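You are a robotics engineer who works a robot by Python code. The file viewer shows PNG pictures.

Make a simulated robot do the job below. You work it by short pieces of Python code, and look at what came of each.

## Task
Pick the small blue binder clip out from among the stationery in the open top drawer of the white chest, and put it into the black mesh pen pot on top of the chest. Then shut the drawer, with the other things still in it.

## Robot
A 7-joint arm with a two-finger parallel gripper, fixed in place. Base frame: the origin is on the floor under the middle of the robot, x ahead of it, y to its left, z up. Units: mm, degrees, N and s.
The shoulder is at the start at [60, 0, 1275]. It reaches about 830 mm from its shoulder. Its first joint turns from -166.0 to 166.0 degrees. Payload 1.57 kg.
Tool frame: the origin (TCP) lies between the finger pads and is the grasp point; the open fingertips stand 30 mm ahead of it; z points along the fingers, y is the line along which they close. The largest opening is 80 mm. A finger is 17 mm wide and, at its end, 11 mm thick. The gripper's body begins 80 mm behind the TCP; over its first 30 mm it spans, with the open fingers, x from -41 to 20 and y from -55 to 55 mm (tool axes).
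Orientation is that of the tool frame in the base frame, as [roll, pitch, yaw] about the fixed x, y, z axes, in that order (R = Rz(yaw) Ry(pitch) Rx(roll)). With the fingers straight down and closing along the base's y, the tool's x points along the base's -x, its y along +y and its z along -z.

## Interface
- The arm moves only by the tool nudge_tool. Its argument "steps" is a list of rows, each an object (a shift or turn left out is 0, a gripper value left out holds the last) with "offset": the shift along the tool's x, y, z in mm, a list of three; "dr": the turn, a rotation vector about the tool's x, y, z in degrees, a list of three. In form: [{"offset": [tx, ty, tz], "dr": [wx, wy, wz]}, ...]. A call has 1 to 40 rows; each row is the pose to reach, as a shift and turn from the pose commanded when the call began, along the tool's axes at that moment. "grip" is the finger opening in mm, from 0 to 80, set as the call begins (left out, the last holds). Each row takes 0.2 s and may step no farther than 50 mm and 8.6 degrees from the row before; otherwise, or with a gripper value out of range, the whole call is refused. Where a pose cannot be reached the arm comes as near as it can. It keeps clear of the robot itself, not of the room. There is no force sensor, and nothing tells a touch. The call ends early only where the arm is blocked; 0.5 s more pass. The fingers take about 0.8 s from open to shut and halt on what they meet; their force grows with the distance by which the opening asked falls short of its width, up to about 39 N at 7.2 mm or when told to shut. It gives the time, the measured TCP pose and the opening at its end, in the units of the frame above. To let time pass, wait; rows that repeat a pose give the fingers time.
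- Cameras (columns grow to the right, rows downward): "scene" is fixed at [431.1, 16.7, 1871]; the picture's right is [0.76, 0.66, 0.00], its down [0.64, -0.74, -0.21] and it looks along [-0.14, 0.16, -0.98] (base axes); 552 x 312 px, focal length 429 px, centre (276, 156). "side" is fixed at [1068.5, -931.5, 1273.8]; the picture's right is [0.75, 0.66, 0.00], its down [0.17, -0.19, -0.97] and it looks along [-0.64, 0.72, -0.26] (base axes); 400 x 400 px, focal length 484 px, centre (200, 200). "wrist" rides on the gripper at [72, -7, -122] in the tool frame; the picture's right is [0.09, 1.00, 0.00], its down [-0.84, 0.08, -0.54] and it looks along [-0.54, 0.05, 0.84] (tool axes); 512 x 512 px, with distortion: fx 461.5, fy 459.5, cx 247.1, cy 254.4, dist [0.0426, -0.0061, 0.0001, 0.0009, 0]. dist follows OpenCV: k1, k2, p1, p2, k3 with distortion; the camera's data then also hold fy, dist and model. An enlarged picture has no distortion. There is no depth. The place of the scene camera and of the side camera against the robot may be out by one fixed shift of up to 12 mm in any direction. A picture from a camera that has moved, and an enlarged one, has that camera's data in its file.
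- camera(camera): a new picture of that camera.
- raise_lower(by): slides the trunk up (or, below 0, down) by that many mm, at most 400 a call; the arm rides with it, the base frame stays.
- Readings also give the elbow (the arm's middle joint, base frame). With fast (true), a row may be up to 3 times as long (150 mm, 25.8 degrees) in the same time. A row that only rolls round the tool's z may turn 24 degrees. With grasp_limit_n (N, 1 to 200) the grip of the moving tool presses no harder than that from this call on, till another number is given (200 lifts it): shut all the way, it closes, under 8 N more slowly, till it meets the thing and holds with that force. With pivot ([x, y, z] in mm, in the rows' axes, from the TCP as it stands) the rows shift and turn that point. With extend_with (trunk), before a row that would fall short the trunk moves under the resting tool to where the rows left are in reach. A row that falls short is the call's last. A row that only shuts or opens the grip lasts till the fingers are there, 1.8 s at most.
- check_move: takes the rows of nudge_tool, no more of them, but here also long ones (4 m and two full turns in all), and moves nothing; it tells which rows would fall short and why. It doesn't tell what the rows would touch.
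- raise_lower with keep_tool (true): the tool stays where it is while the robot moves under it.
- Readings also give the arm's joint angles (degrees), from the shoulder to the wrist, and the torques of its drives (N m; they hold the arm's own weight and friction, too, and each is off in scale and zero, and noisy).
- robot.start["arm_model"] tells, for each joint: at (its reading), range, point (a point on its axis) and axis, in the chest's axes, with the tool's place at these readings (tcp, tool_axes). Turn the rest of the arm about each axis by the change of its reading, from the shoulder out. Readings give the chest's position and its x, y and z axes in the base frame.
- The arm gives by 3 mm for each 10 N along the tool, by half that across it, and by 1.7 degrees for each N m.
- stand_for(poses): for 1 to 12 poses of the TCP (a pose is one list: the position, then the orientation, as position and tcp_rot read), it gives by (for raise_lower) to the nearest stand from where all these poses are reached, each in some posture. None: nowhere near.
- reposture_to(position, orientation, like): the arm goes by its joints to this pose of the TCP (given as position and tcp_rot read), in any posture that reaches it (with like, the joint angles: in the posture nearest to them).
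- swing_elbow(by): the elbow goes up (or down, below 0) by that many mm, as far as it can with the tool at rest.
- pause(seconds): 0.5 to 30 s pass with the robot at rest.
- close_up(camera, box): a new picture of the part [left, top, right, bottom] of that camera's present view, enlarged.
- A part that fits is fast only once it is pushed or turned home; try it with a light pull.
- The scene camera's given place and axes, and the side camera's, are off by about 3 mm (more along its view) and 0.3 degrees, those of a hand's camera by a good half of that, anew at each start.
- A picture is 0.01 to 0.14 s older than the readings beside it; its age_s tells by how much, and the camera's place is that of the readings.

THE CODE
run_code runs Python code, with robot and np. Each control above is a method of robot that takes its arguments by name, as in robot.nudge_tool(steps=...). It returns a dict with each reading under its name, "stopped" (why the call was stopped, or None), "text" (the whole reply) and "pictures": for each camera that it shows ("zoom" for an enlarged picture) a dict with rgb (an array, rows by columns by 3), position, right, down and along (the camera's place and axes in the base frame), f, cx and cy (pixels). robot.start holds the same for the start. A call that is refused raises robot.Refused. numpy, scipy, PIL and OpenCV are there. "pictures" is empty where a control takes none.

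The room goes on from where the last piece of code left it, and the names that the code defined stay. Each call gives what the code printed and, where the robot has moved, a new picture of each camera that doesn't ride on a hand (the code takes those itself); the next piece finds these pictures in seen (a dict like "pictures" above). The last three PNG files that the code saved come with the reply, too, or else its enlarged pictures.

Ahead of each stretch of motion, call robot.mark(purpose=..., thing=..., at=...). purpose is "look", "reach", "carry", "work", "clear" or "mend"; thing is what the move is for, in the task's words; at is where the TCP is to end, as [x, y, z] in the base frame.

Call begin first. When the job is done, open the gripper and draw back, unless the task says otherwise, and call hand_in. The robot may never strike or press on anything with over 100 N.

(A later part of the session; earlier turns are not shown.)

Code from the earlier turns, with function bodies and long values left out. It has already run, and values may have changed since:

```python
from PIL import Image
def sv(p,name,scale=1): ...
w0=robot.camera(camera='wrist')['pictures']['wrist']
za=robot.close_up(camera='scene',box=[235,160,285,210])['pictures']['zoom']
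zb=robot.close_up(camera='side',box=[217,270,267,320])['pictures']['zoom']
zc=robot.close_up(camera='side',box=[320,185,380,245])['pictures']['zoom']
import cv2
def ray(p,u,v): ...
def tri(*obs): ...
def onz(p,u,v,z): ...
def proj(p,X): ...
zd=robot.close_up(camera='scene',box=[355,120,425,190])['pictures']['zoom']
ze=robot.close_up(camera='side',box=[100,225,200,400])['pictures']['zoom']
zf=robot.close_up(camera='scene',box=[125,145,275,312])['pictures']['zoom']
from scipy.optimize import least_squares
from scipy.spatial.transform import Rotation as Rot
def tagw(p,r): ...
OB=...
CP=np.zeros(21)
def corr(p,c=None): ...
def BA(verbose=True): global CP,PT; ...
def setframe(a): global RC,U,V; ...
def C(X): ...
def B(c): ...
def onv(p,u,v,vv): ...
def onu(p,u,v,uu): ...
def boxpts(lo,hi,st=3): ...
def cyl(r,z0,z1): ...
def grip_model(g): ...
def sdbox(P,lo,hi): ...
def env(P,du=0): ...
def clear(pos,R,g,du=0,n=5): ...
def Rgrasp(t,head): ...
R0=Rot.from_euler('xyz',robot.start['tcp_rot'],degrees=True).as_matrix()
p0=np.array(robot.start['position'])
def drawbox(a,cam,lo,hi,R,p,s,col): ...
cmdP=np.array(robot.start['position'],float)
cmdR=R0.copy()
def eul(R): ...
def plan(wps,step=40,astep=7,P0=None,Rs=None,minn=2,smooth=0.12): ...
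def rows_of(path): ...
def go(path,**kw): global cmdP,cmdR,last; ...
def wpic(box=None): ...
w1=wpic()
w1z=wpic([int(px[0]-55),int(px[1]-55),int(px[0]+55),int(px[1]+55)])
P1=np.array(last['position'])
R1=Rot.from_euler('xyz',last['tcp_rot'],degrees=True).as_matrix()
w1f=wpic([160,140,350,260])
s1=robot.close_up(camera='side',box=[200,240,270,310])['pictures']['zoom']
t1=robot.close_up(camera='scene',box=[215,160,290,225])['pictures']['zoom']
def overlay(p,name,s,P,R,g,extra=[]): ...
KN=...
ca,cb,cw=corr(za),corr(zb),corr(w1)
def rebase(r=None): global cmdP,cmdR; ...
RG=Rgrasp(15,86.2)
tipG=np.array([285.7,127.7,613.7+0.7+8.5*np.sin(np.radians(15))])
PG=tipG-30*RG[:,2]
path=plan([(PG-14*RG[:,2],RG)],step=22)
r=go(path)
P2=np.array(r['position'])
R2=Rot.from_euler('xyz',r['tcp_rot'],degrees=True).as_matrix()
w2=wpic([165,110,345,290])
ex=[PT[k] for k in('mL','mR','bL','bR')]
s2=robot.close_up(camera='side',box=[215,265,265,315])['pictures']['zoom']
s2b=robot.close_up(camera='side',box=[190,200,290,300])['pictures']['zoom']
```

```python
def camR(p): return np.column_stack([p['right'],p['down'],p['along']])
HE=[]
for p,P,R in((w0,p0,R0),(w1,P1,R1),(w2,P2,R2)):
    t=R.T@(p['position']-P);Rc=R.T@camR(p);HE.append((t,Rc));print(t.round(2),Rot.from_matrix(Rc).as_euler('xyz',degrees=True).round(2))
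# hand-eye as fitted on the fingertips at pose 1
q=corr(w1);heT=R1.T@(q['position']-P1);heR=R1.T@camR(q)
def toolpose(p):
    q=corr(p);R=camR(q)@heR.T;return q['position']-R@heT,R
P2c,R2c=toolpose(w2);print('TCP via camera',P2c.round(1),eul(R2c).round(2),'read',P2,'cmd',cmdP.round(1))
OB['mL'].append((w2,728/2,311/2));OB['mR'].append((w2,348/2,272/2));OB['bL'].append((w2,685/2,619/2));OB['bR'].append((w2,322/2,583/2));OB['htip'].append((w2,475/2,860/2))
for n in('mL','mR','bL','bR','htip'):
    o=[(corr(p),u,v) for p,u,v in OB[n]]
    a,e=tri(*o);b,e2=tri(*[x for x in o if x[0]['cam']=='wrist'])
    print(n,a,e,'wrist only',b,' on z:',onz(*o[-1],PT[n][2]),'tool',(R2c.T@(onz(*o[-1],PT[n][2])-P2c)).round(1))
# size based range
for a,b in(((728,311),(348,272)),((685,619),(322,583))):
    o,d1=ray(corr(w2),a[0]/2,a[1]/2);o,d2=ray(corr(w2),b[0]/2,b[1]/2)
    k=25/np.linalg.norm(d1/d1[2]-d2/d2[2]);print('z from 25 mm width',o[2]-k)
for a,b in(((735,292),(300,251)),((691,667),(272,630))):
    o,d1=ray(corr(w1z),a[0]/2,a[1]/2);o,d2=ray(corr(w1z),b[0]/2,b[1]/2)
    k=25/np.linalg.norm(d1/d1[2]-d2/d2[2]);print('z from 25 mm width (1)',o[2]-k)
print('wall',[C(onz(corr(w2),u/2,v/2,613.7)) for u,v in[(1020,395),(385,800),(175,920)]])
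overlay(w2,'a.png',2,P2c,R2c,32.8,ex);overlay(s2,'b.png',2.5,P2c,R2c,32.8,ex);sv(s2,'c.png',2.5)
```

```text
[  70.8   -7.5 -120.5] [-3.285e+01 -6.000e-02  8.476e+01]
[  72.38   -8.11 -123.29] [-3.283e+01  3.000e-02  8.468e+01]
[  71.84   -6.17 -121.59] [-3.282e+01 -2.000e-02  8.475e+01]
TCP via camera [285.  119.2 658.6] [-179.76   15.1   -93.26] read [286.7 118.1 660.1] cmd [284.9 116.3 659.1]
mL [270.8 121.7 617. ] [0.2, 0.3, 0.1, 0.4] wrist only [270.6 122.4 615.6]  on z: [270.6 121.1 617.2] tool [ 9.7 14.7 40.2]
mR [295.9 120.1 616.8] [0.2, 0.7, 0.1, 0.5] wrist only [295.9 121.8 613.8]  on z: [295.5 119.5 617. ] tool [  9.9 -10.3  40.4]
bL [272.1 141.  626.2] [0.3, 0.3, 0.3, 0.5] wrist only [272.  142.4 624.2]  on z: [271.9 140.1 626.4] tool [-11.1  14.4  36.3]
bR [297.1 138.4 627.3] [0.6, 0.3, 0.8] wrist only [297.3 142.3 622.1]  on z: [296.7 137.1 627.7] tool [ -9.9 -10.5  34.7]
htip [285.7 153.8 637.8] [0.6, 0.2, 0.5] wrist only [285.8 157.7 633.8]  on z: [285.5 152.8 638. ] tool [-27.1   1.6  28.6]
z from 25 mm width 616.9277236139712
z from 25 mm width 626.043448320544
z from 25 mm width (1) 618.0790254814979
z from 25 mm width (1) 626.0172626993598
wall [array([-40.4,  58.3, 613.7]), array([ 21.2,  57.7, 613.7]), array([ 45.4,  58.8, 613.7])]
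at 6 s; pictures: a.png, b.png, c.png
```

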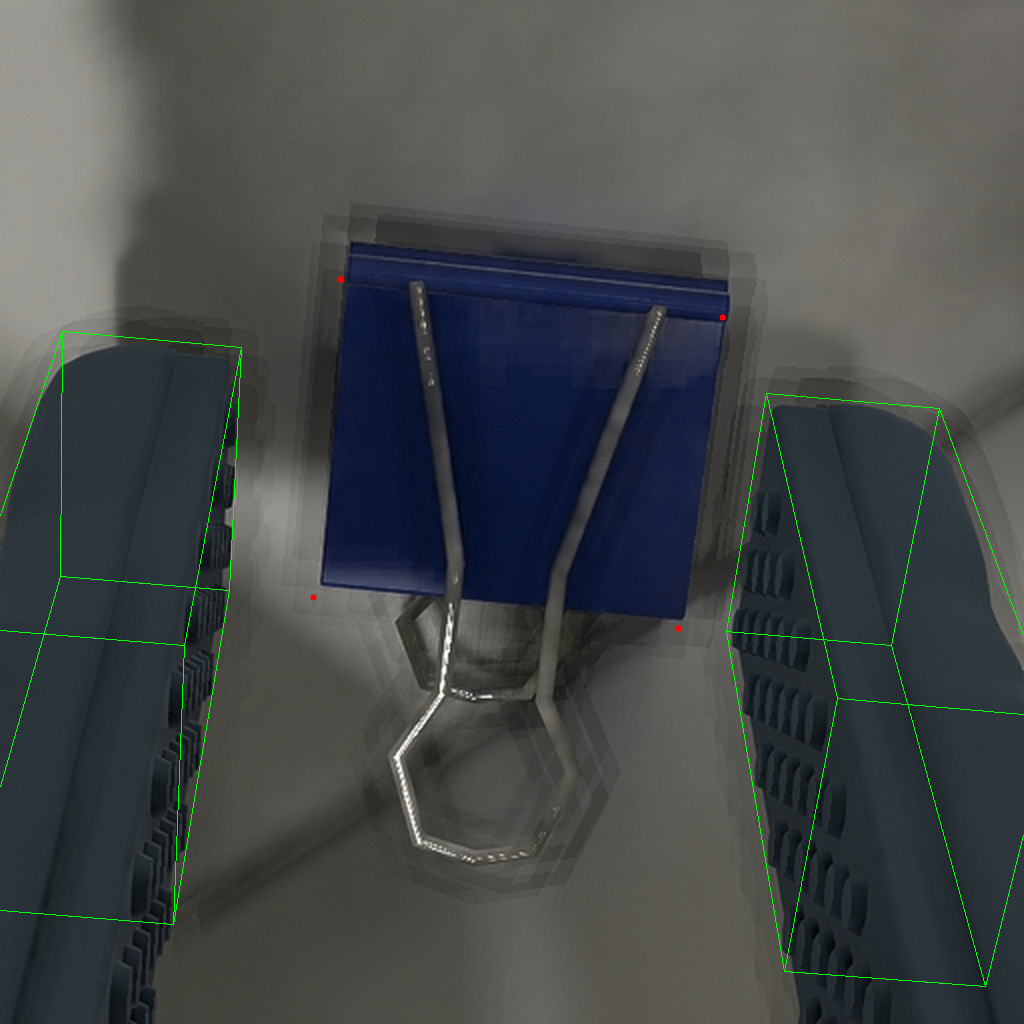

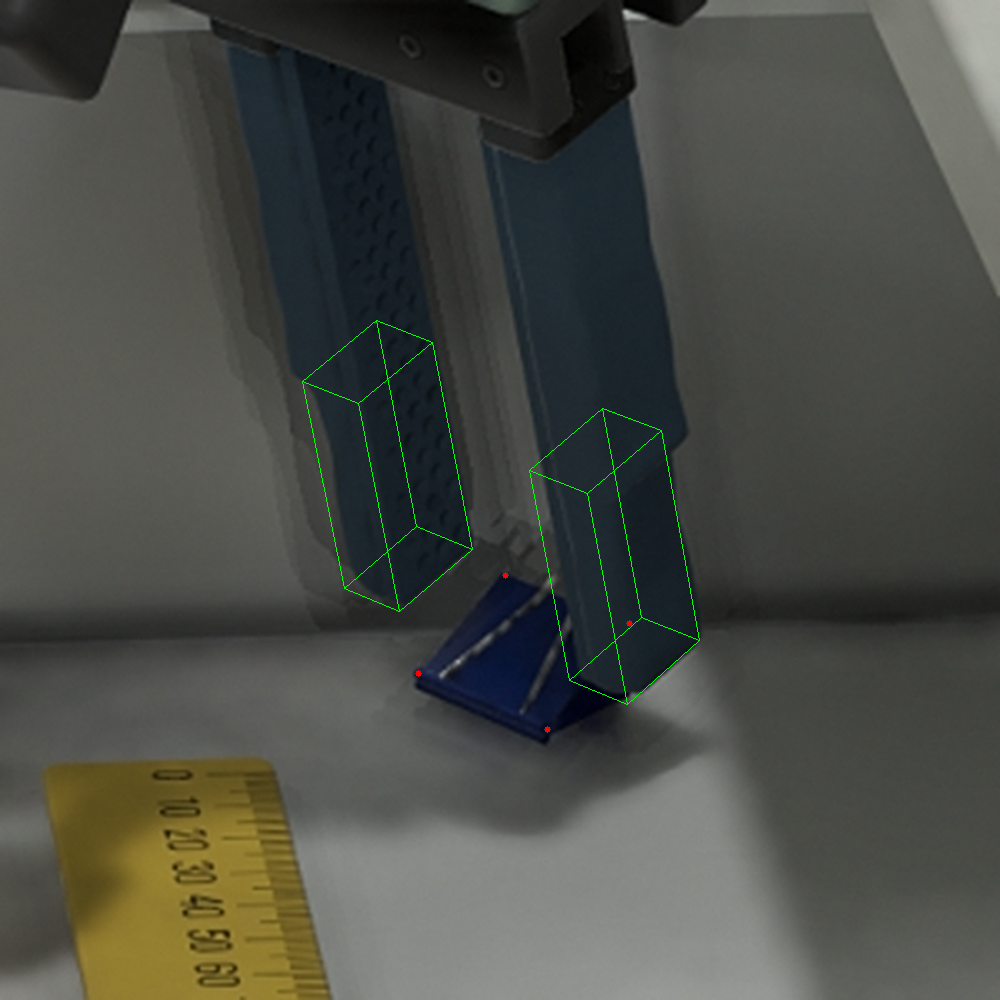

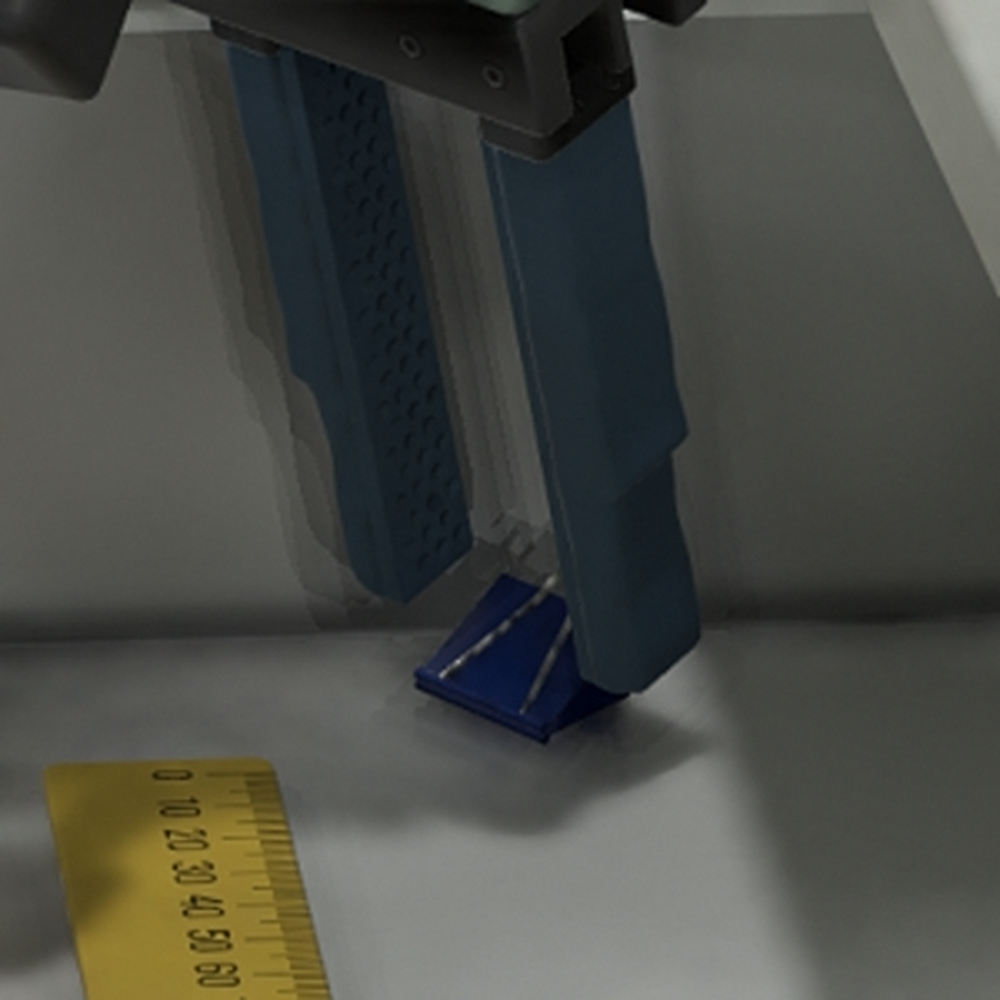

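```python
cmdP=P2c.copy();cmdR=R2c.copy()
PG=cmdP+np.array([0.1,1.2,-13.7])
robot.mark(purpose='reach',thing='small blue binder clip',at=PG.round(1).tolist())
r=go(plan([(PG,cmdR)],step=12,minn=3))
r=go([(cmdP,cmdR)],grip=0,grasp_limit_n=12)
w3=wpic([165,130,345,310]);P3,R3=toolpose(w3);print(P3.round(1))
s3=robot.close_up(camera='side',box=[215,265,265,315])['pictures']['zoom'];s3['cam']='side'
sv(w3,'a.png',2);sv(s3,'b.png',2.5)
```

```text
clock: 6.8
position: [286.2, 120.2, 645.6]
tcp_rot: [-179.9, 15.1, -93.3]
finger_gap: 32.8
joint angles: [68.1, 38.5, -135.8, 88.4, 38.2, -48.8, -31.9]
joint torques: [-0.22, 2.27, 3.06, 3.69, -0.01, 0.18, 0.04]
elbow: [143.9, -151.3, 1027.2]
joints allow a turn about the tool's z of: [230.0, -180.0]
trunk travel left (down, up): [-650.0, 340.0]
chest position: [-1.0, -0.5, 1275.5]
chest axes: [[1.0, 0.0, 0.0], [0.0, 1.0, 0.0], [0.0, 0.0, 1.0]]
stopped None err [ 1.1 -0.2  0.7] [ 0.01  0.13 -0.  ]
clock: 7.8
position: [286.2, 120.5, 645.5]
tcp_rot: [-179.8, 15.1, -93.3]
finger_gap: 24.6
joint angles: [68.1, 38.5, -135.8, 88.4, 38.2, -48.8, -31.9]
joint torques: [0.15, 2.69, 2.96, 3.75, 0.04, 0.15, 0.0]
elbow: [143.9, -151.3, 1027.2]
joints allow a turn about the tool's z of: [230.0, -180.0]
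trunk travel left (down, up): [-650.0, 340.0]
chest position: [-1.0, -0.5, 1275.5]
chest axes: [[1.0, 0.0, 0.0], [0.0, 1.0, 0.0], [0.0, 0.0, 1.0]]
stopped None err [1.1 0.1 0.6] [ 0.    0.04 -0.03]
[285.3 119.9 644.6]
at 8 s; pictures: scene, side, a.png, b.png
```

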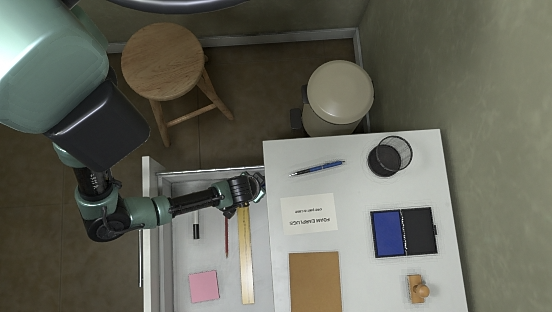

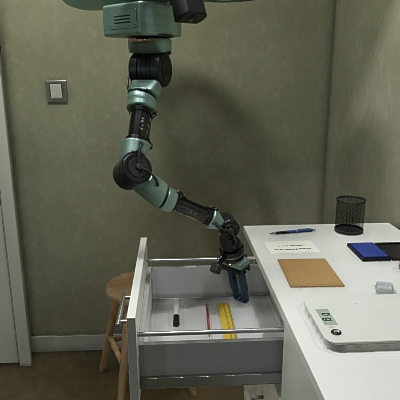

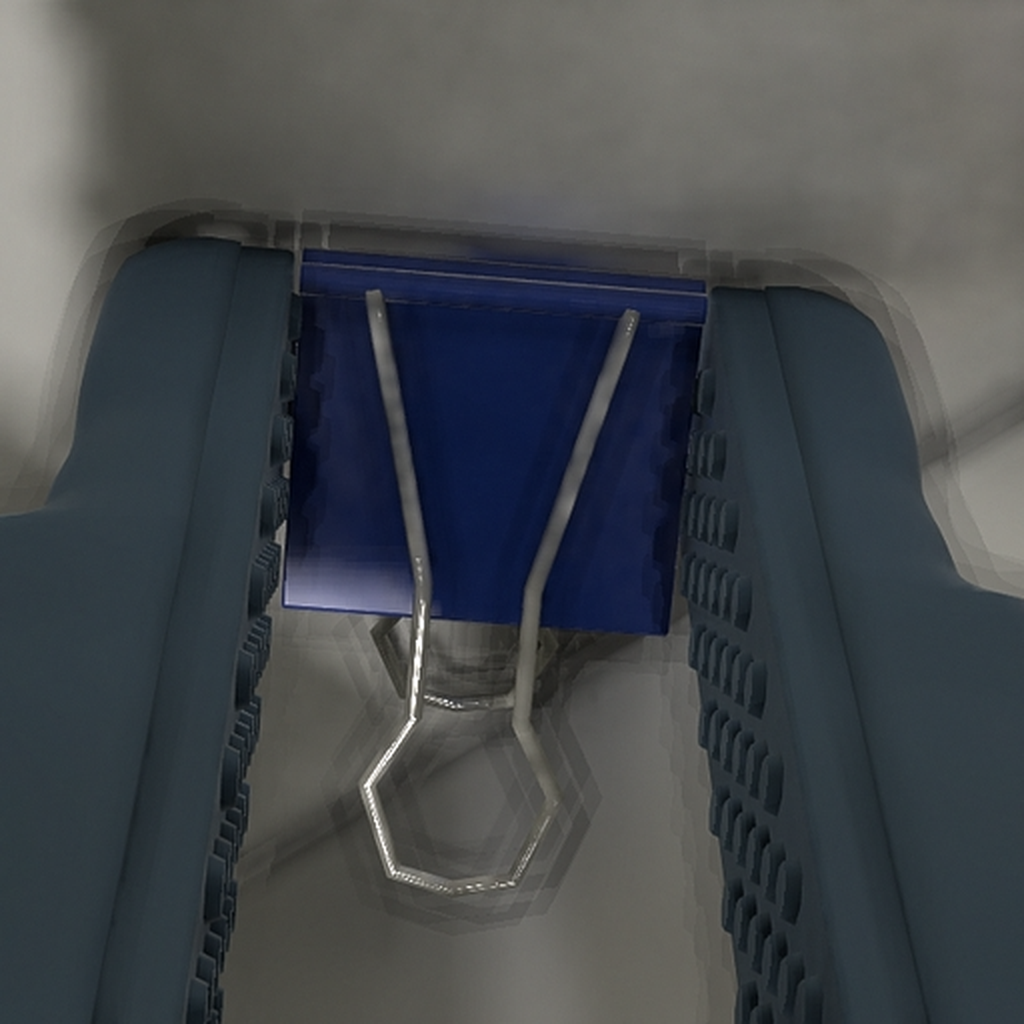

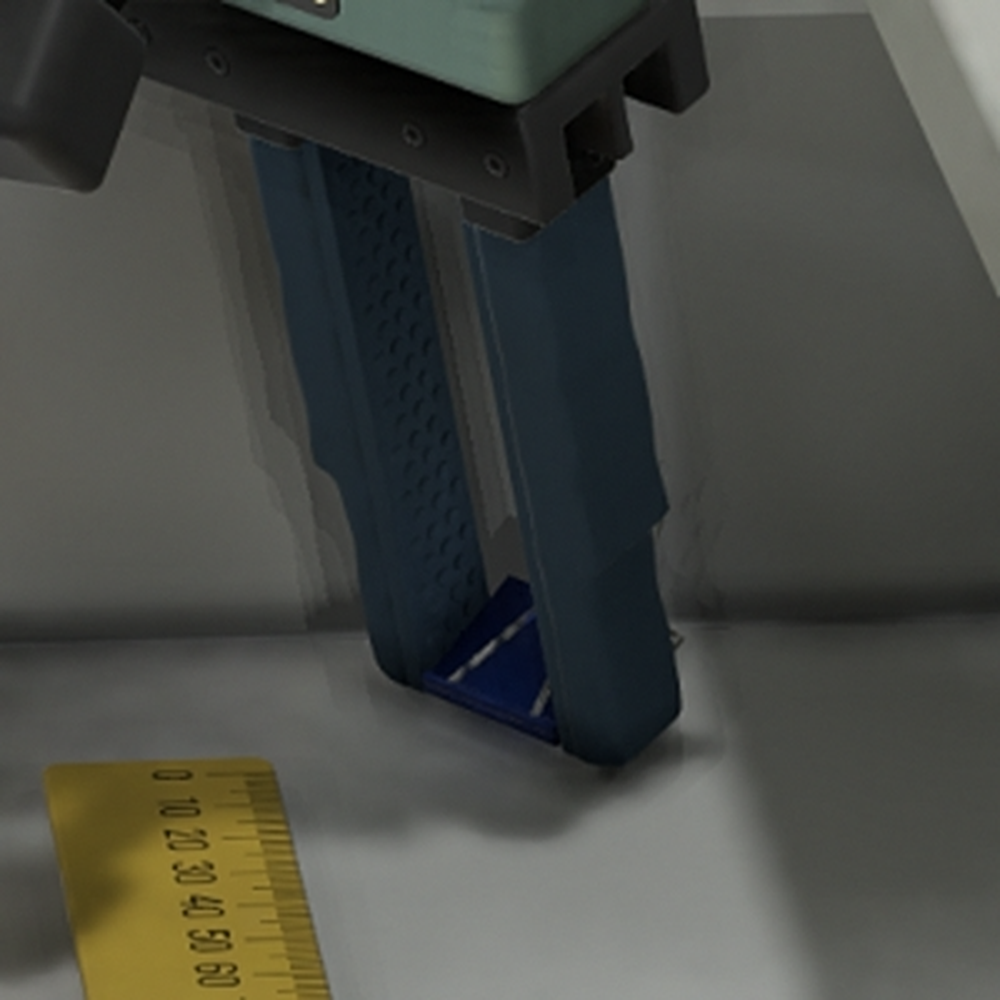

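```python
cd,cc=corr(zd),corr(zc)
def fitc(P):
    P=np.array(P)[:,:2];s=least_squares(lambda x:np.hypot(*(P-x[:2]).T)-x[2],[*P.mean(0),40]);return s.x.round(1),np.abs(s.fun).max().round(2)
print('rim outer',fitc([onz(cd,u/2,v/2,918) for u,v in[(584,138),(755,305),(610,453),(433,290),(700,178),(478,178),(715,413)]]))
print('rim inner side',fitc([onz(cc,u/2,v/2,918) for u,v in[(231,176),(604,197),(420,140),(420,231)]]))
print('base',fitc([onz(cd,u/2,v/2,820) for u,v in[(352,360),(505,513),(395,468),(590,485)]]))
print('base side',[onz(cc,u/2,v/2,820) for u,v in[(189,605),(583,628),(400,674)]])
print('floor in pot',[fitc([onz(cd,u/2,v/2,z) for u,v in[(490,234),(560,248),(620,300),(640,370),(630,425)]]) for z in (822,826,830)])
POT=np.array([501.2,354.6,0])
def chk(poses):
    print(robot.check_move(steps=rows_of(poses))['text'])
for head in (86.7,60,40):
    Rv=Rgrasp(0,head)
    print(head);chk([(cmdP-260*cmdR[:,2],cmdR),(POT+[0,0,985],Rv),(POT+[0,0,920],Rv),(POT+[0,0,862],Rv)])
Rv=Rgrasp(0,86.7)
print(robot.stand_for(poses=[[501,350,862,*eul(Rv)],[501,350,985,*eul(Rv)]])['text'])
```

```text
rim outer (array([501.3, 355.5,  41.4]), np.float64(0.73))
rim inner side (array([500.3, 355.9,  39.2]), np.float64(0.87))
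base (array([501.1, 355.1,  40.4]), np.float64(0.12))
base side [array([464.8, 336.1, 820. ]), array([536.5, 377.8, 820. ]), array([520.1, 322.8, 820. ])]
floor in pot [(array([502. , 357.7,  37.5]), np.float64(0.26)), (array([501.7, 356.3,  37.4]), np.float64(0.25)), (array([501.5, 355. ,  37.3]), np.float64(0.22))]
86.7
every row is in reach
60
every row is in reach
40
every row is in reach
by: -100.0
at 8 s; pictures: scene, side
```

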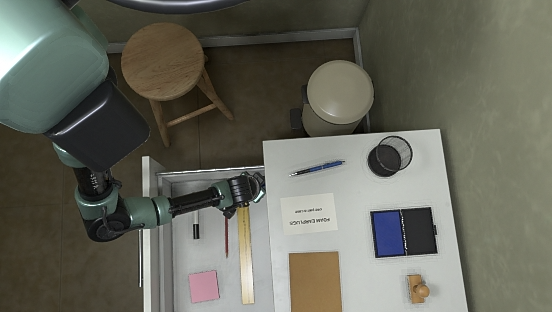

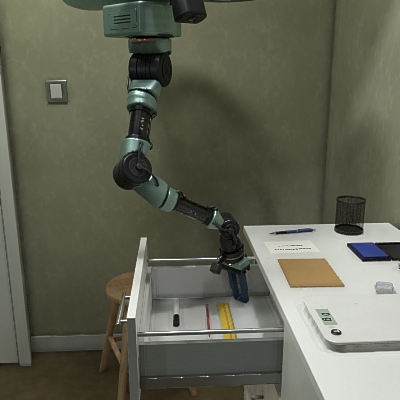

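```python
POT=np.array([501.2,355.2,0]);RP=Rgrasp(4,45)
tipP=POT+2*U+[0,0,834.5];PP=tipP-30*RP[:,2]
HP=PP-115*RP[:,2];print(PP,HP)
az=cmdR[:,2].copy();Pg=cmdP.copy();Rg=cmdR.copy()
L1=Pg-60*az+np.array([-1,-4,0]);L2=Pg-240*az+np.array([-2,-6,0])
robot.mark(purpose='carry',thing='small blue binder clip',at=PP.round(1).tolist())
path=plan([(Pg-15*az+[0,-1,0],Rg),(L1,Rg),(L2,Rg)],step=32)
print([clear(p,R,25,n=1)[0] for p,R in path])
r=go(path)
w4=wpic([165,130,345,310]);sv(w4,'a.png',1.5)
def blue(p):
    a=p['rgb'].astype(float);return int(((a[...,2]>1.45*a[...,1])&(a[...,2]>1.5*a[...,0])&(a[...,2]>35)).sum())
print(blue(w3),blue(w4))
if 22<r['finger_gap']<26 and r['stopped'] is None:
    mid=np.array([340,140,975.])
    path=plan([(mid,Rgrasp(11,72)),(HP+[-25,-30,8],Rgrasp(4.5,47)),(HP,RP)],step=38)
    print([(C(p).tolist(),clear(p,R,25,n=1)[0][0]) for p,R in path])
    c=robot.check_move(steps=rows_of(path)+rows_of([(PP,RP)]))['text'];print(c)
    if c.startswith('every row'):
        r=go(path)
        w5=wpic();sv(w5,'b.png',2)
        s5=robot.close_up(camera='side',box=[300,135,400,240])['pictures']['zoom'];s5['cam']='side';sv(s5,'c.png',2)
```

```text
[501.13692141 355.13198487 864.42692151] [495.46451471 349.45957818 979.14678729]
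[(7.6, 'f+', 'wall'), (8.4, 'motor', 'top'), (9.8, 'motor', 'top'), (15.2, 'motor', 'top'), (29.7, 'f+', 'rail'), (32.0, 'f-', 'top'), (33.8, 'f-', 'top'), (39.8, 'f-', 'top'), (50.0, 'f-', 'top'), (54.9, 'f-', 'top')]
clock: 10.2
position: [280.8, 51.8, 878.0]
tcp_rot: [-179.8, 15.1, -93.3]
finger_gap: 24.6
joint angles: [81.8, 66.2, -125.0, 135.6, 54.9, -71.6, -24.8]
joint torques: [0.16, 4.06, 3.99, 3.32, 0.0, 0.24, -0.06]
elbow: [123.8, -261.3, 1136.8]
joints allow a turn about the tool's z of: [230.0, -190.0]
trunk travel left (down, up): [-650.0, 340.0]
chest position: [-1.0, -0.5, 1275.4]
chest axes: [[1.0, 0.0, 0.0], [0.0, 1.0, 0.0], [0.0, 0.0, 1.0]]
stopped None err [ 2.2 -0.2  1.4] [ 0.    0.04 -0.03]
28387 12630
[([-67.8, 132.6, 883.0], 53.5), ([-47.5, 128.9, 901.9], 58.3), ([-20.6, 124.1, 926.9], 76.2), ([6.8, 119.2, 950.8], 99.6), ([37.1, 114.0, 967.6], 116.4), ([70.7, 108.5, 976.6], 125.5), ([107.0, 102.7, 979.2], 128.1), ([143.6, 96.9, 981.2], 130.2), ([180.1, 91.0, 983.3], 132.4), ([216.6, 85.3, 984.8], 134.0), ([253.1, 80.1, 984.3], 133.7), ([280.1, 77.0, 981.0], 130.4), ([288.9, 76.2, 979.1], 128.6)]
every row is in reach
clock: 13.4
position: [498.6, 347.7, 979.1]
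tcp_rot: [-180.0, 3.9, -134.9]
finger_gap: 24.6
joint angles: [-8.9, 71.5, -73.0, 61.0, 64.2, -91.3, 20.8]
joint torques: [0.45, 10.3, 5.03, 2.46, -0.11, 0.11, 0.07]
elbow: [340.2, 72.7, 1189.0]
joints allow a turn about the tool's z of: [160.0, -190.0]
trunk travel left (down, up): [-650.0, 340.0]
chest position: [0.3, 0.4, 1275.2]
chest axes: [[1.0, 0.0, 0.0], [0.0, 1.0, 0.0], [0.0, 0.0, 1.0]]
stopped None err [ 3.1 -1.8 -0. ] [-0.07  0.07  0.1 ]
at 13 s; pictures: scene, side, a.png, b.png, c.png
```

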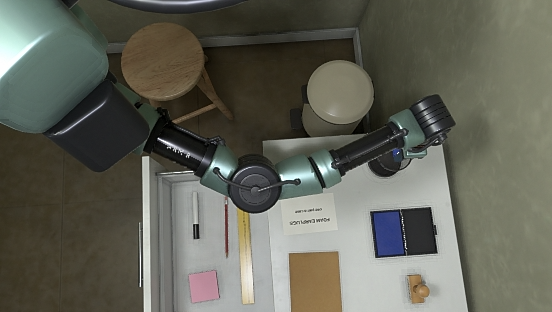

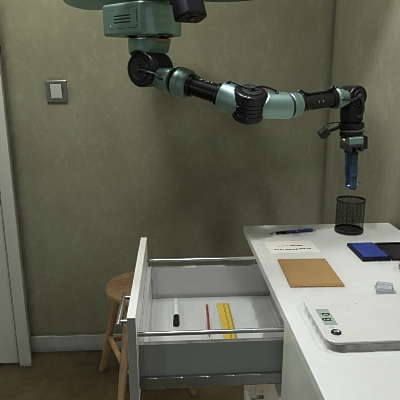

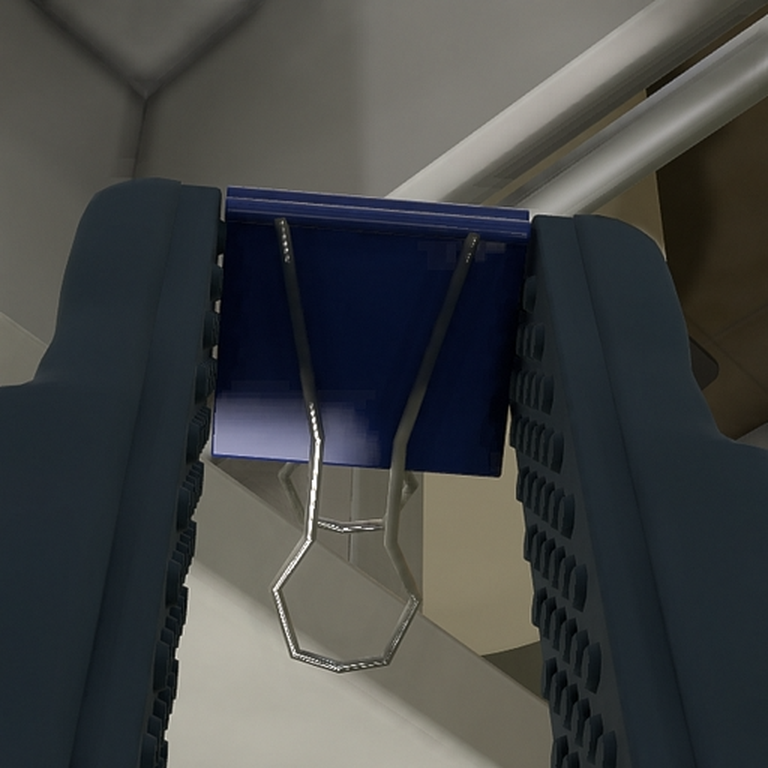

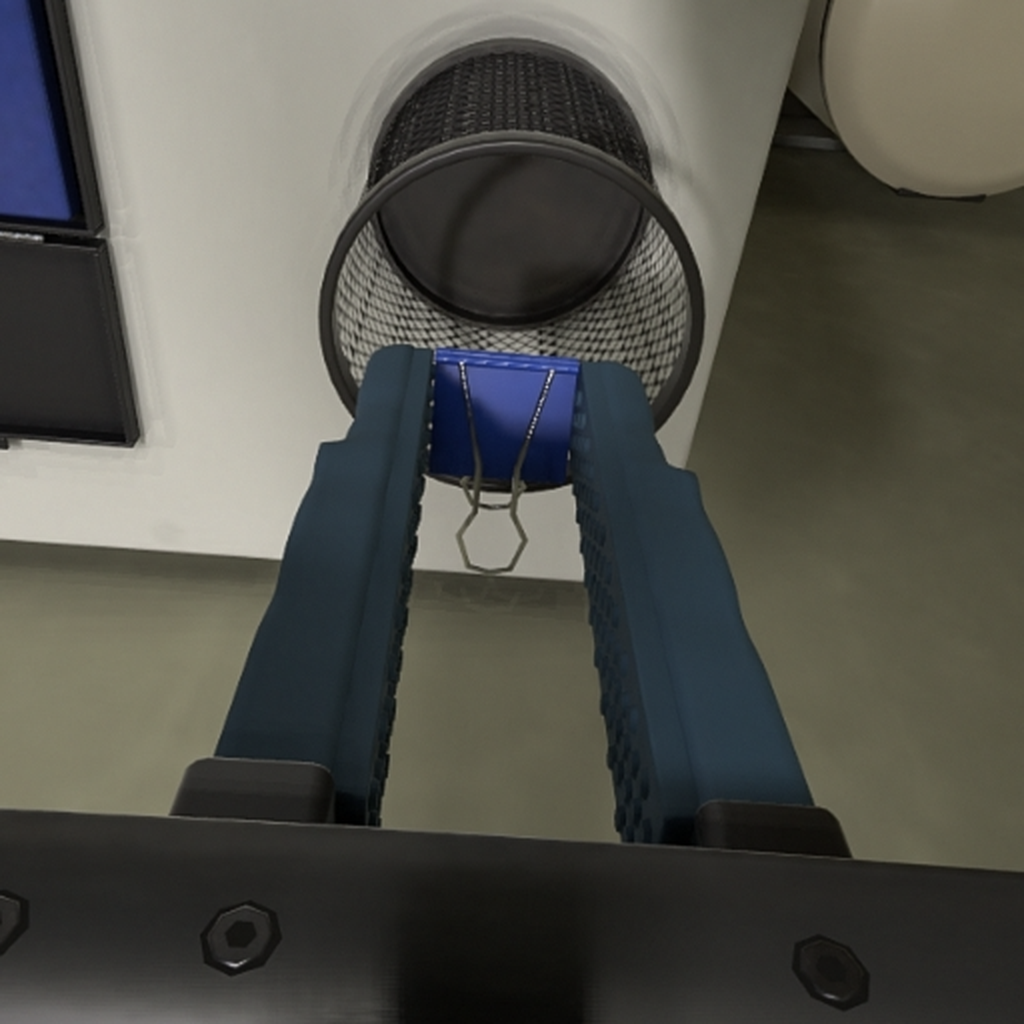

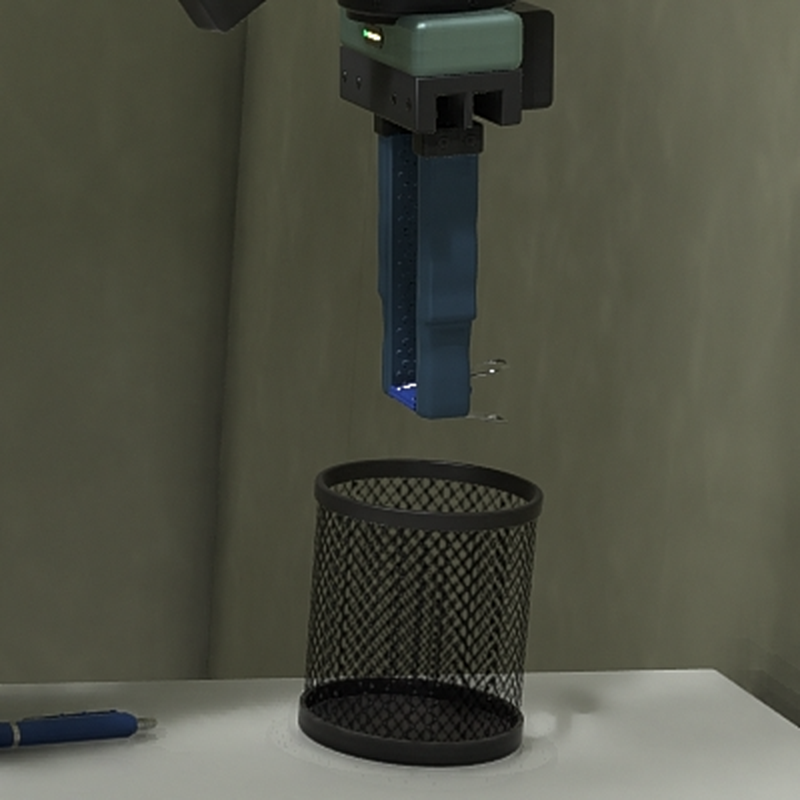

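```python
P5,R5=toolpose(w5);print(P5.round(1),eul(R5).round(1),cmdP.round(1))
cw=corr(w5)
for z in (915,918,921):
    print(z,'rim inner',fitc([onz(cw,u/2,v/2,z) for u,v in[(333,312),(691,335),(520,154),(375,212),(655,222),(350,375),(668,395)]]),'outer',fitc([onz(cw,u/2,v/2,z) for u,v in[(319,310),(705,330),(530,491),(345,403),(668,415)]]))
print('base',fitc([onz(cw,u/2,v/2,820) for u,v in[(520,38),(410,85),(620,90),(372,160)]]))
cs=corr(s5);uv=C(P5)
print('lower handle tip',onv(cs,508/2,420/2,uv[1]),'upper',onv(cs,506/2,363/2,uv[1]),'tip',C(P5+30*R5[:,2]),'pot',C(POT))
print('pot floor',[ (z,fitc([onz(cw,u/2,v/2,z) for u,v in[(515,315),(440,293),(392,240),(590,285),(630,235)]])) for z in (821,823,826)])
```

```text
[496.7 348.7 978.4] [-180.     4.1 -134.9] [495.5 349.5 979.1]
915 rim inner (array([499.6, 355.1,  37.5]), np.float64(0.71)) outer (array([500. , 355.3,  40.8]), np.float64(0.33))
918 rim inner (array([498.8, 354. ,  36.9]), np.float64(0.66)) outer (array([499. , 354. ,  40.1]), np.float64(0.31))
921 rim inner (array([497.8, 352.8,  36.3]), np.float64(0.67)) outer (array([498.2, 352.9,  39.4]), np.float64(0.35))
base (array([500.2, 356.4,  41.4]), np.float64(0.24))
lower handle tip [324.4  77.7 943.7] upper [321.8  77.7 965.6] tip [291.4  77.6 948.4] pot [297.   76.2   0. ]
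pot floor [(821, (array([499.8, 355.4,  38.4]), np.float64(0.36))), (823, (array([499.5, 355. ,  38. ]), np.float64(0.39))), (826, (array([498.8, 354.2,  37.6]), np.float64(0.38)))]
at 13 s; pictures: none, as the robot has not moved
```

```python
cmdP,cmdR=P5.copy(),R5.copy()
tip=P5+30*R5[:,2];tgt=B([293.8,75.5,832.0]);PP=cmdP+(tgt-tip)
robot.mark(purpose='carry',thing='small blue binder clip',at=PP.round(1).tolist())
path=plan([(np.array([PP[0],PP[1],cmdP[2]-22]),cmdR),(PP,cmdR)],step=20)
c=robot.check_move(steps=rows_of(path))['text'];print(c)
if c.startswith('every row'):
    r=go(path)
    w6=wpic([140,130,370,400]);P6,R6=toolpose(w6);print(C(P6+30*R6[:,2]));sv(w6,'a.png',2)
    s6=robot.close_up(camera='side',box=[320,180,380,240])['pictures']['zoom'];s6['cam']='side';sv(s6,'b.png',2)
```

```text
every row is in reach
clock: 15.4
position: [498.9, 348.7, 862.5]
tcp_rot: [-180.0, 4.0, -134.9]
finger_gap: 24.6
joint angles: [-15.1, 62.7, -74.2, 45.6, 58.8, -77.6, 14.2]
joint torques: [0.54, 10.49, 3.79, 2.64, -0.1, 0.08, 0.06]
elbow: [314.4, 99.6, 1144.1]
joints allow a turn about the tool's z of: [160.0, -190.0]
trunk travel left (down, up): [-650.0, 340.0]
chest position: [0.3, 0.4, 1275.2]
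chest axes: [[1.0, 0.0, 0.0], [0.0, 1.0, 0.0], [0.0, 0.0, 1.0]]
stopped None err [ 2.  -3.2  0.6] [-0.05  0.05 -0.  ]
[293.1  75.9 831.8]
at 15 s; pictures: scene, side, a.png, b.png
```

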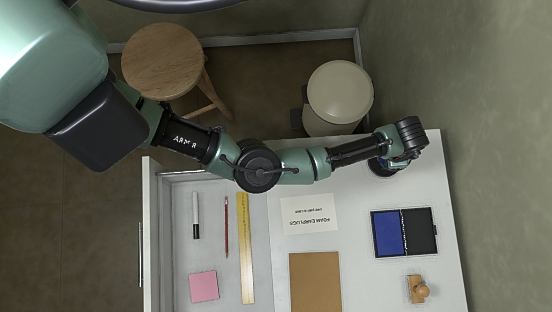

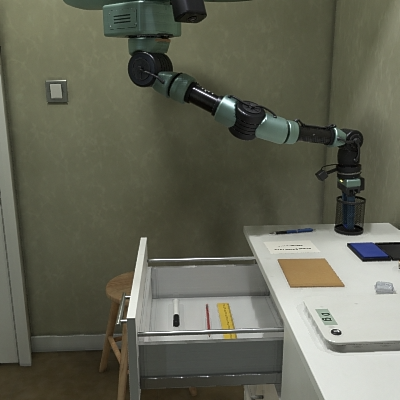

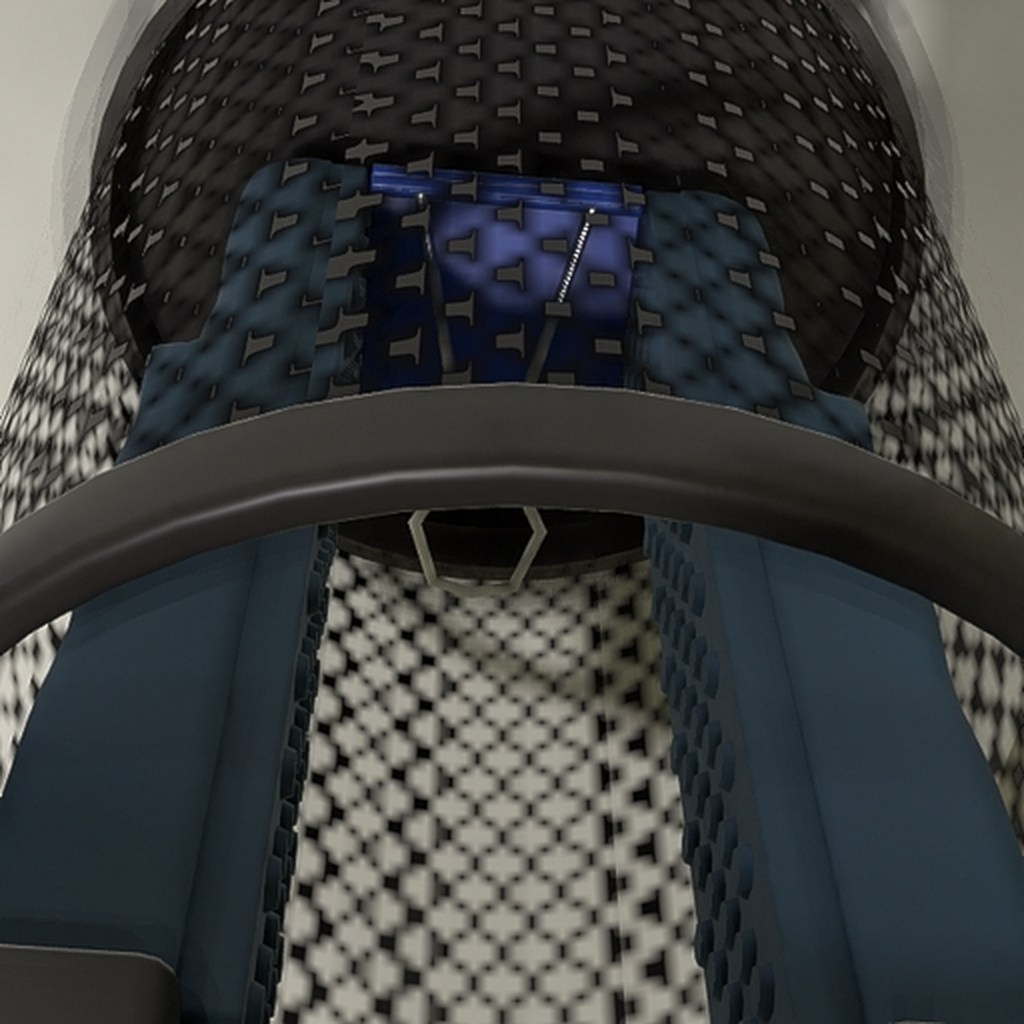

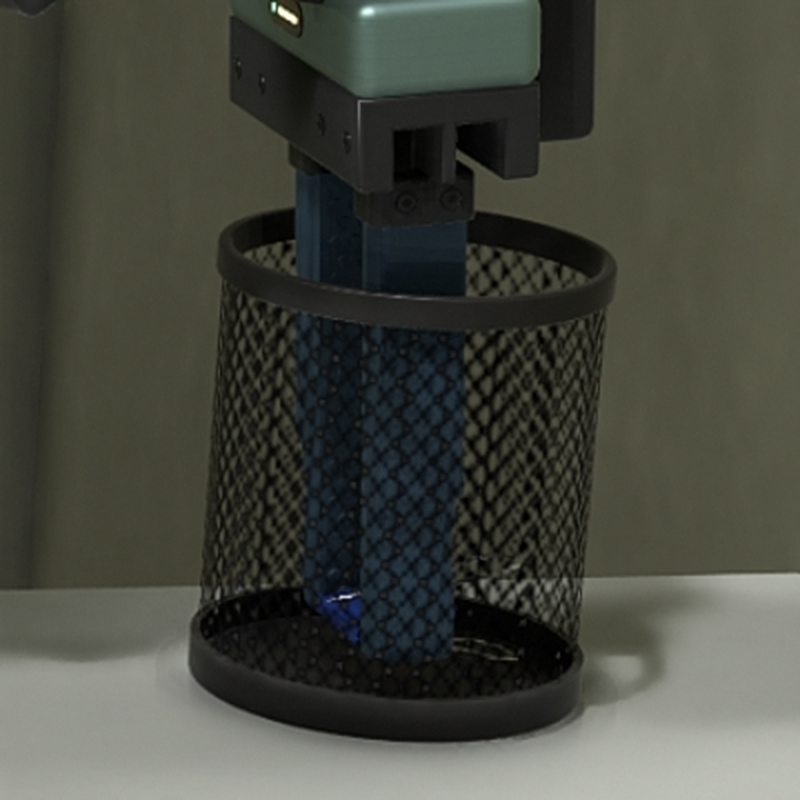

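```python
up=cmdP+np.array([0,0,118])
robot.mark(purpose='clear',thing='small blue binder clip',at=up.round(1).tolist())
r=go([(cmdP,cmdR)]*2,grip=30)
if r['finger_gap']>28:
    r=go(plan([(up,cmdR)],step=26))
w7=wpic([140,0,370,260]);sv(w7,'a.png',2)
s7=robot.close_up(camera='side',box=[320,170,390,240])['pictures']['zoom'];s7['cam']='side';sv(s7,'b.png',2)
s8=robot.close_up(camera='side',box=[230,300,330,400])['pictures']['zoom'];s8['cam']='side';sv(s8,'c.png',2.5)
```

```text
clock: 15.9
position: [498.8, 348.7, 862.4]
tcp_rot: [-180.0, 4.0, -134.9]
finger_gap: 29.7
joint angles: [-15.1, 62.7, -74.2, 45.6, 58.8, -77.6, 14.2]
joint torques: [0.22, 10.98, 4.07, 2.32, -0.01, 0.03, 0.01]
elbow: [314.4, 99.6, 1144.1]
joints allow a turn about the tool's z of: [160.0, -190.0]
trunk travel left (down, up): [-650.0, 340.0]
chest position: [0.3, 0.4, 1275.2]
chest axes: [[1.0, 0.0, 0.0], [0.0, 1.0, 0.0], [0.0, 0.0, 1.0]]
stopped None err [ 1.9 -3.2  0.5] [-0.05  0.05 -0.  ]
clock: 17.6
position: [498.0, 351.8, 981.6]
tcp_rot: [-180.0, 4.0, -134.9]
finger_gap: 29.7
joint angles: [-10.2, 71.5, -71.4, 59.5, 63.2, -91.9, 20.2]
joint torques: [0.13, 10.87, 5.31, 1.68, 0.03, 0.0, -0.01]
elbow: [338.8, 80.3, 1189.9]
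joints allow a turn about the tool's z of: [160.0, -190.0]
trunk travel left (down, up): [-650.0, 340.0]
chest position: [0.9, 1.1, 1275.7]
chest axes: [[1.0, 0.0, 0.0], [0.0, 1.0, 0.0], [0.0, 0.0, 1.0]]
stopped None err [ 1.1 -0.1  1.7] [-0.05  0.05 -0.  ]
at 18 s; pictures: scene, side, a.png, b.png, c.png
```

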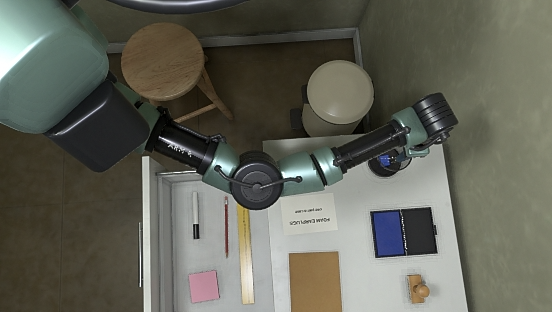

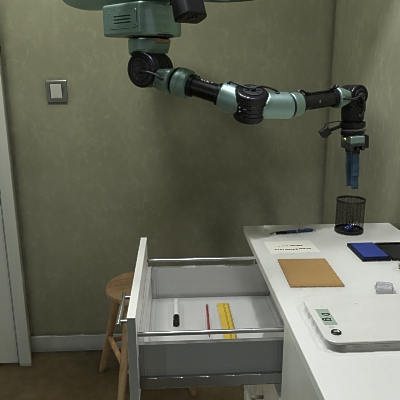

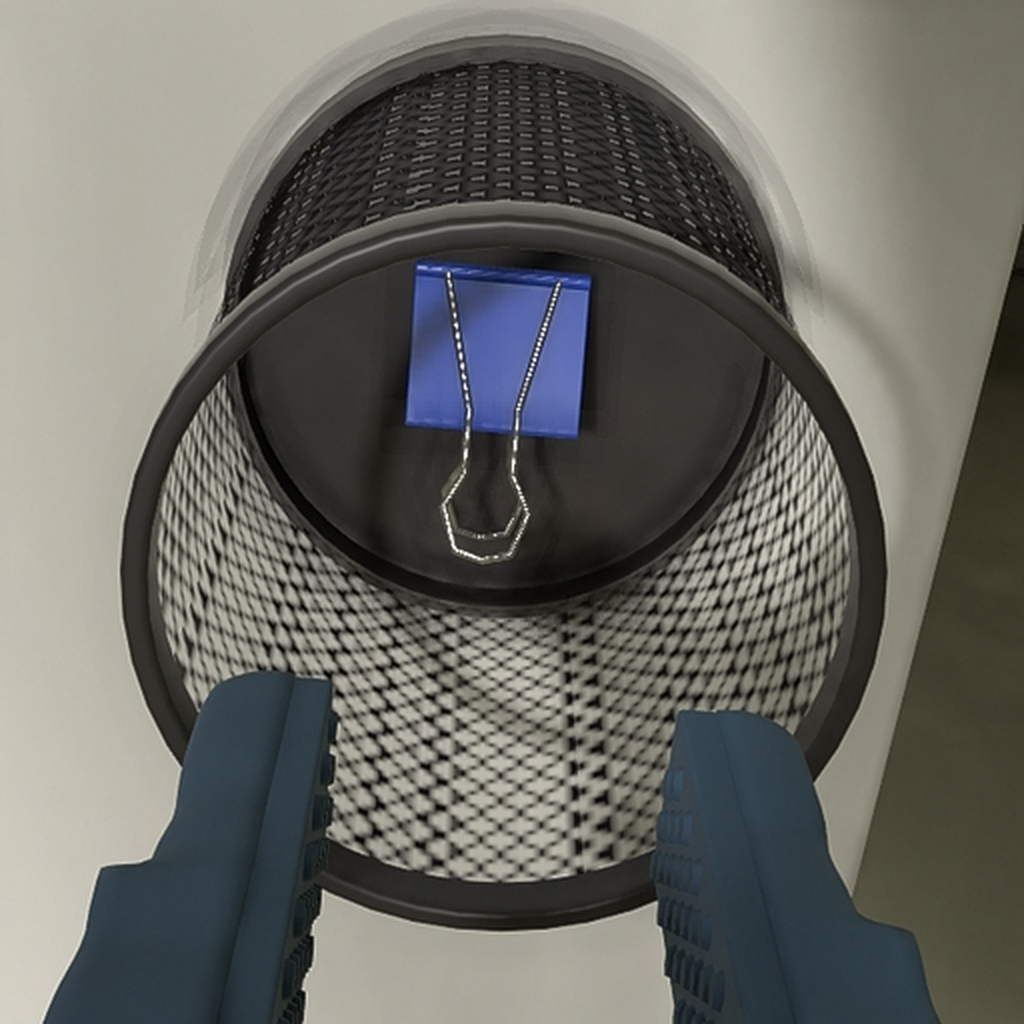

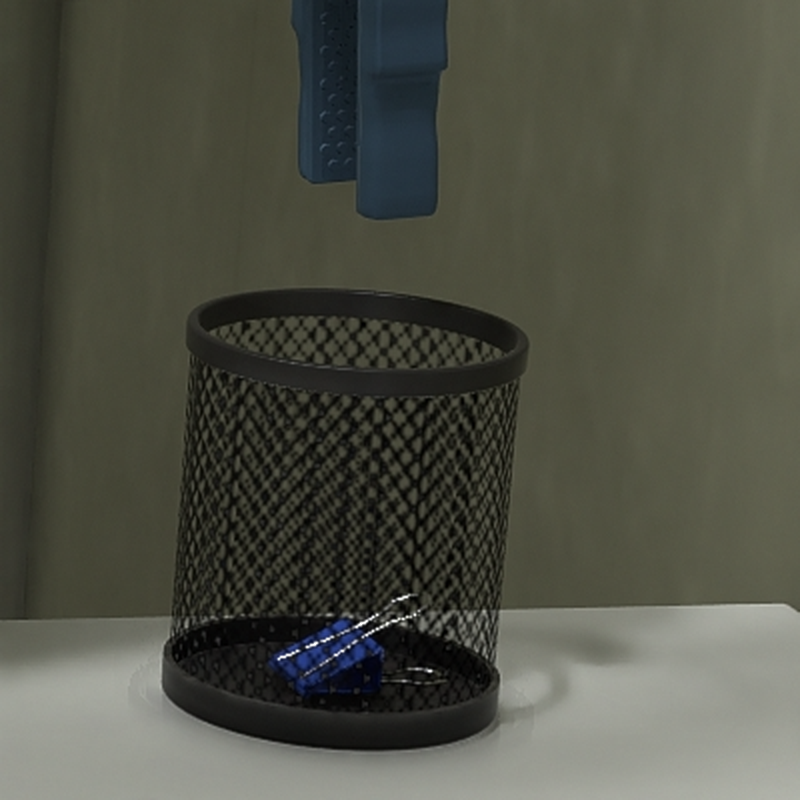

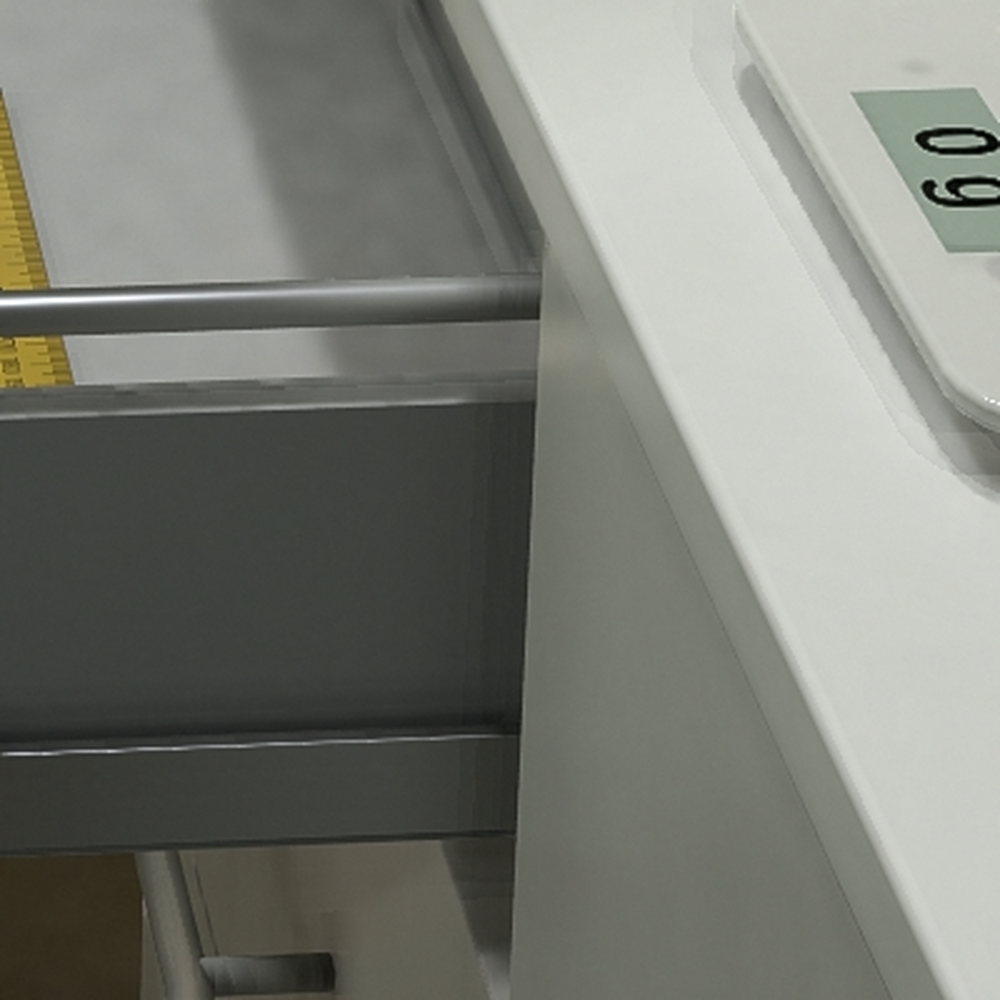

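```python
c8=corr(s8);ce=corr(ze);cf=corr(zf)
for vv in(500,507,514):print(vv,onv(c8,542/2.5,280/2.5,vv),onv(c8,512/2.5,990/2.5,vv))
print('own posts',onu(ce,366/2.5,551/2.5,-311),onu(ce,386/2.5,413/2.5,-311), C(onz(cf,420/2.5,627/2.5,687.5)),C(onz(cf,420/2.5,397/2.5,687.5)))
for vv in(315,323,331):print('lower post foot',onv(c8,330/2.5,972/2.5,vv),'bar',onv(c8,193/2.5,972/2.5,vv))
print('lower handle near end wrist', [C(onz(corr(w0),272/2,250/2,z)) for z in (440,470,500)])
for n in('fo','fi','hfar','hnear'):print(n,C(PT[n]))
print(C(onz(ce,368/2.5,533/2.5,793.5)),C(onz(cf,428/2.5,680/2.5,793.5)))
P7,R7=toolpose(w7);cmdP,cmdR=P7.copy(),R7.copy()
def pushpose(u,t,v=258,z=748):
    R=Rgrasp(t,44.9);edge=B([u,v,z]);return edge-R@np.array([-8.5,0,30]),R
for t in(35,45,55):
    a=pushpose(-335,t)
    poses=[(B([100,150,985]),Rgrasp(t*.3,44.9)),(B([-200,240,930]),Rgrasp(t*.7,44.9)),(a[0]+[0,0,100]-20*U,a[1]),a,pushpose(-150,t),pushpose(15,t)]
    print(t,robot.check_move(steps=rows_of(poses))['text'])
```

```text
500 [ 13.3 500.  757.7] [ 14. 500. 587.]
507 [ 11.6 507.  761.8] [ 12.2 507.  592.3]
514 [  9.8 514.  765.8] [ 10.5 514.  597.7]
own posts [-311.   490.8  778.8] [-311.   400.2  788.2] [-343.   323.1  687.5] [-342.4  194.6  687.5]
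lower post foot [ 12.4 315.  452.3] bar [-23.5 315.  453.9]
lower post foot [ 10.7 323.  458.4] bar [-24.9 323.  460. ]
lower post foot [  9.1 331.  464.5] bar [-26.3 331.  466.1]
lower handle near end wrist [array([-40.6, 585.3, 440. ]), array([-43.1, 573.8, 470. ]), array([-45.5, 562.2, 500. ])]
fo [-310.2   15.9  793.6]
fi [-293.    16.5  793.3]
hfar [-348.9  174.6  688.2]
hnear [-348.4  342.4  687.6]
[-308.4  504.8  793.5] [-307.6  344.5  793.5]
35 every row is in reach
45 every row is in reach
55 every row is in reach
at 18 s; pictures: scene, side
```

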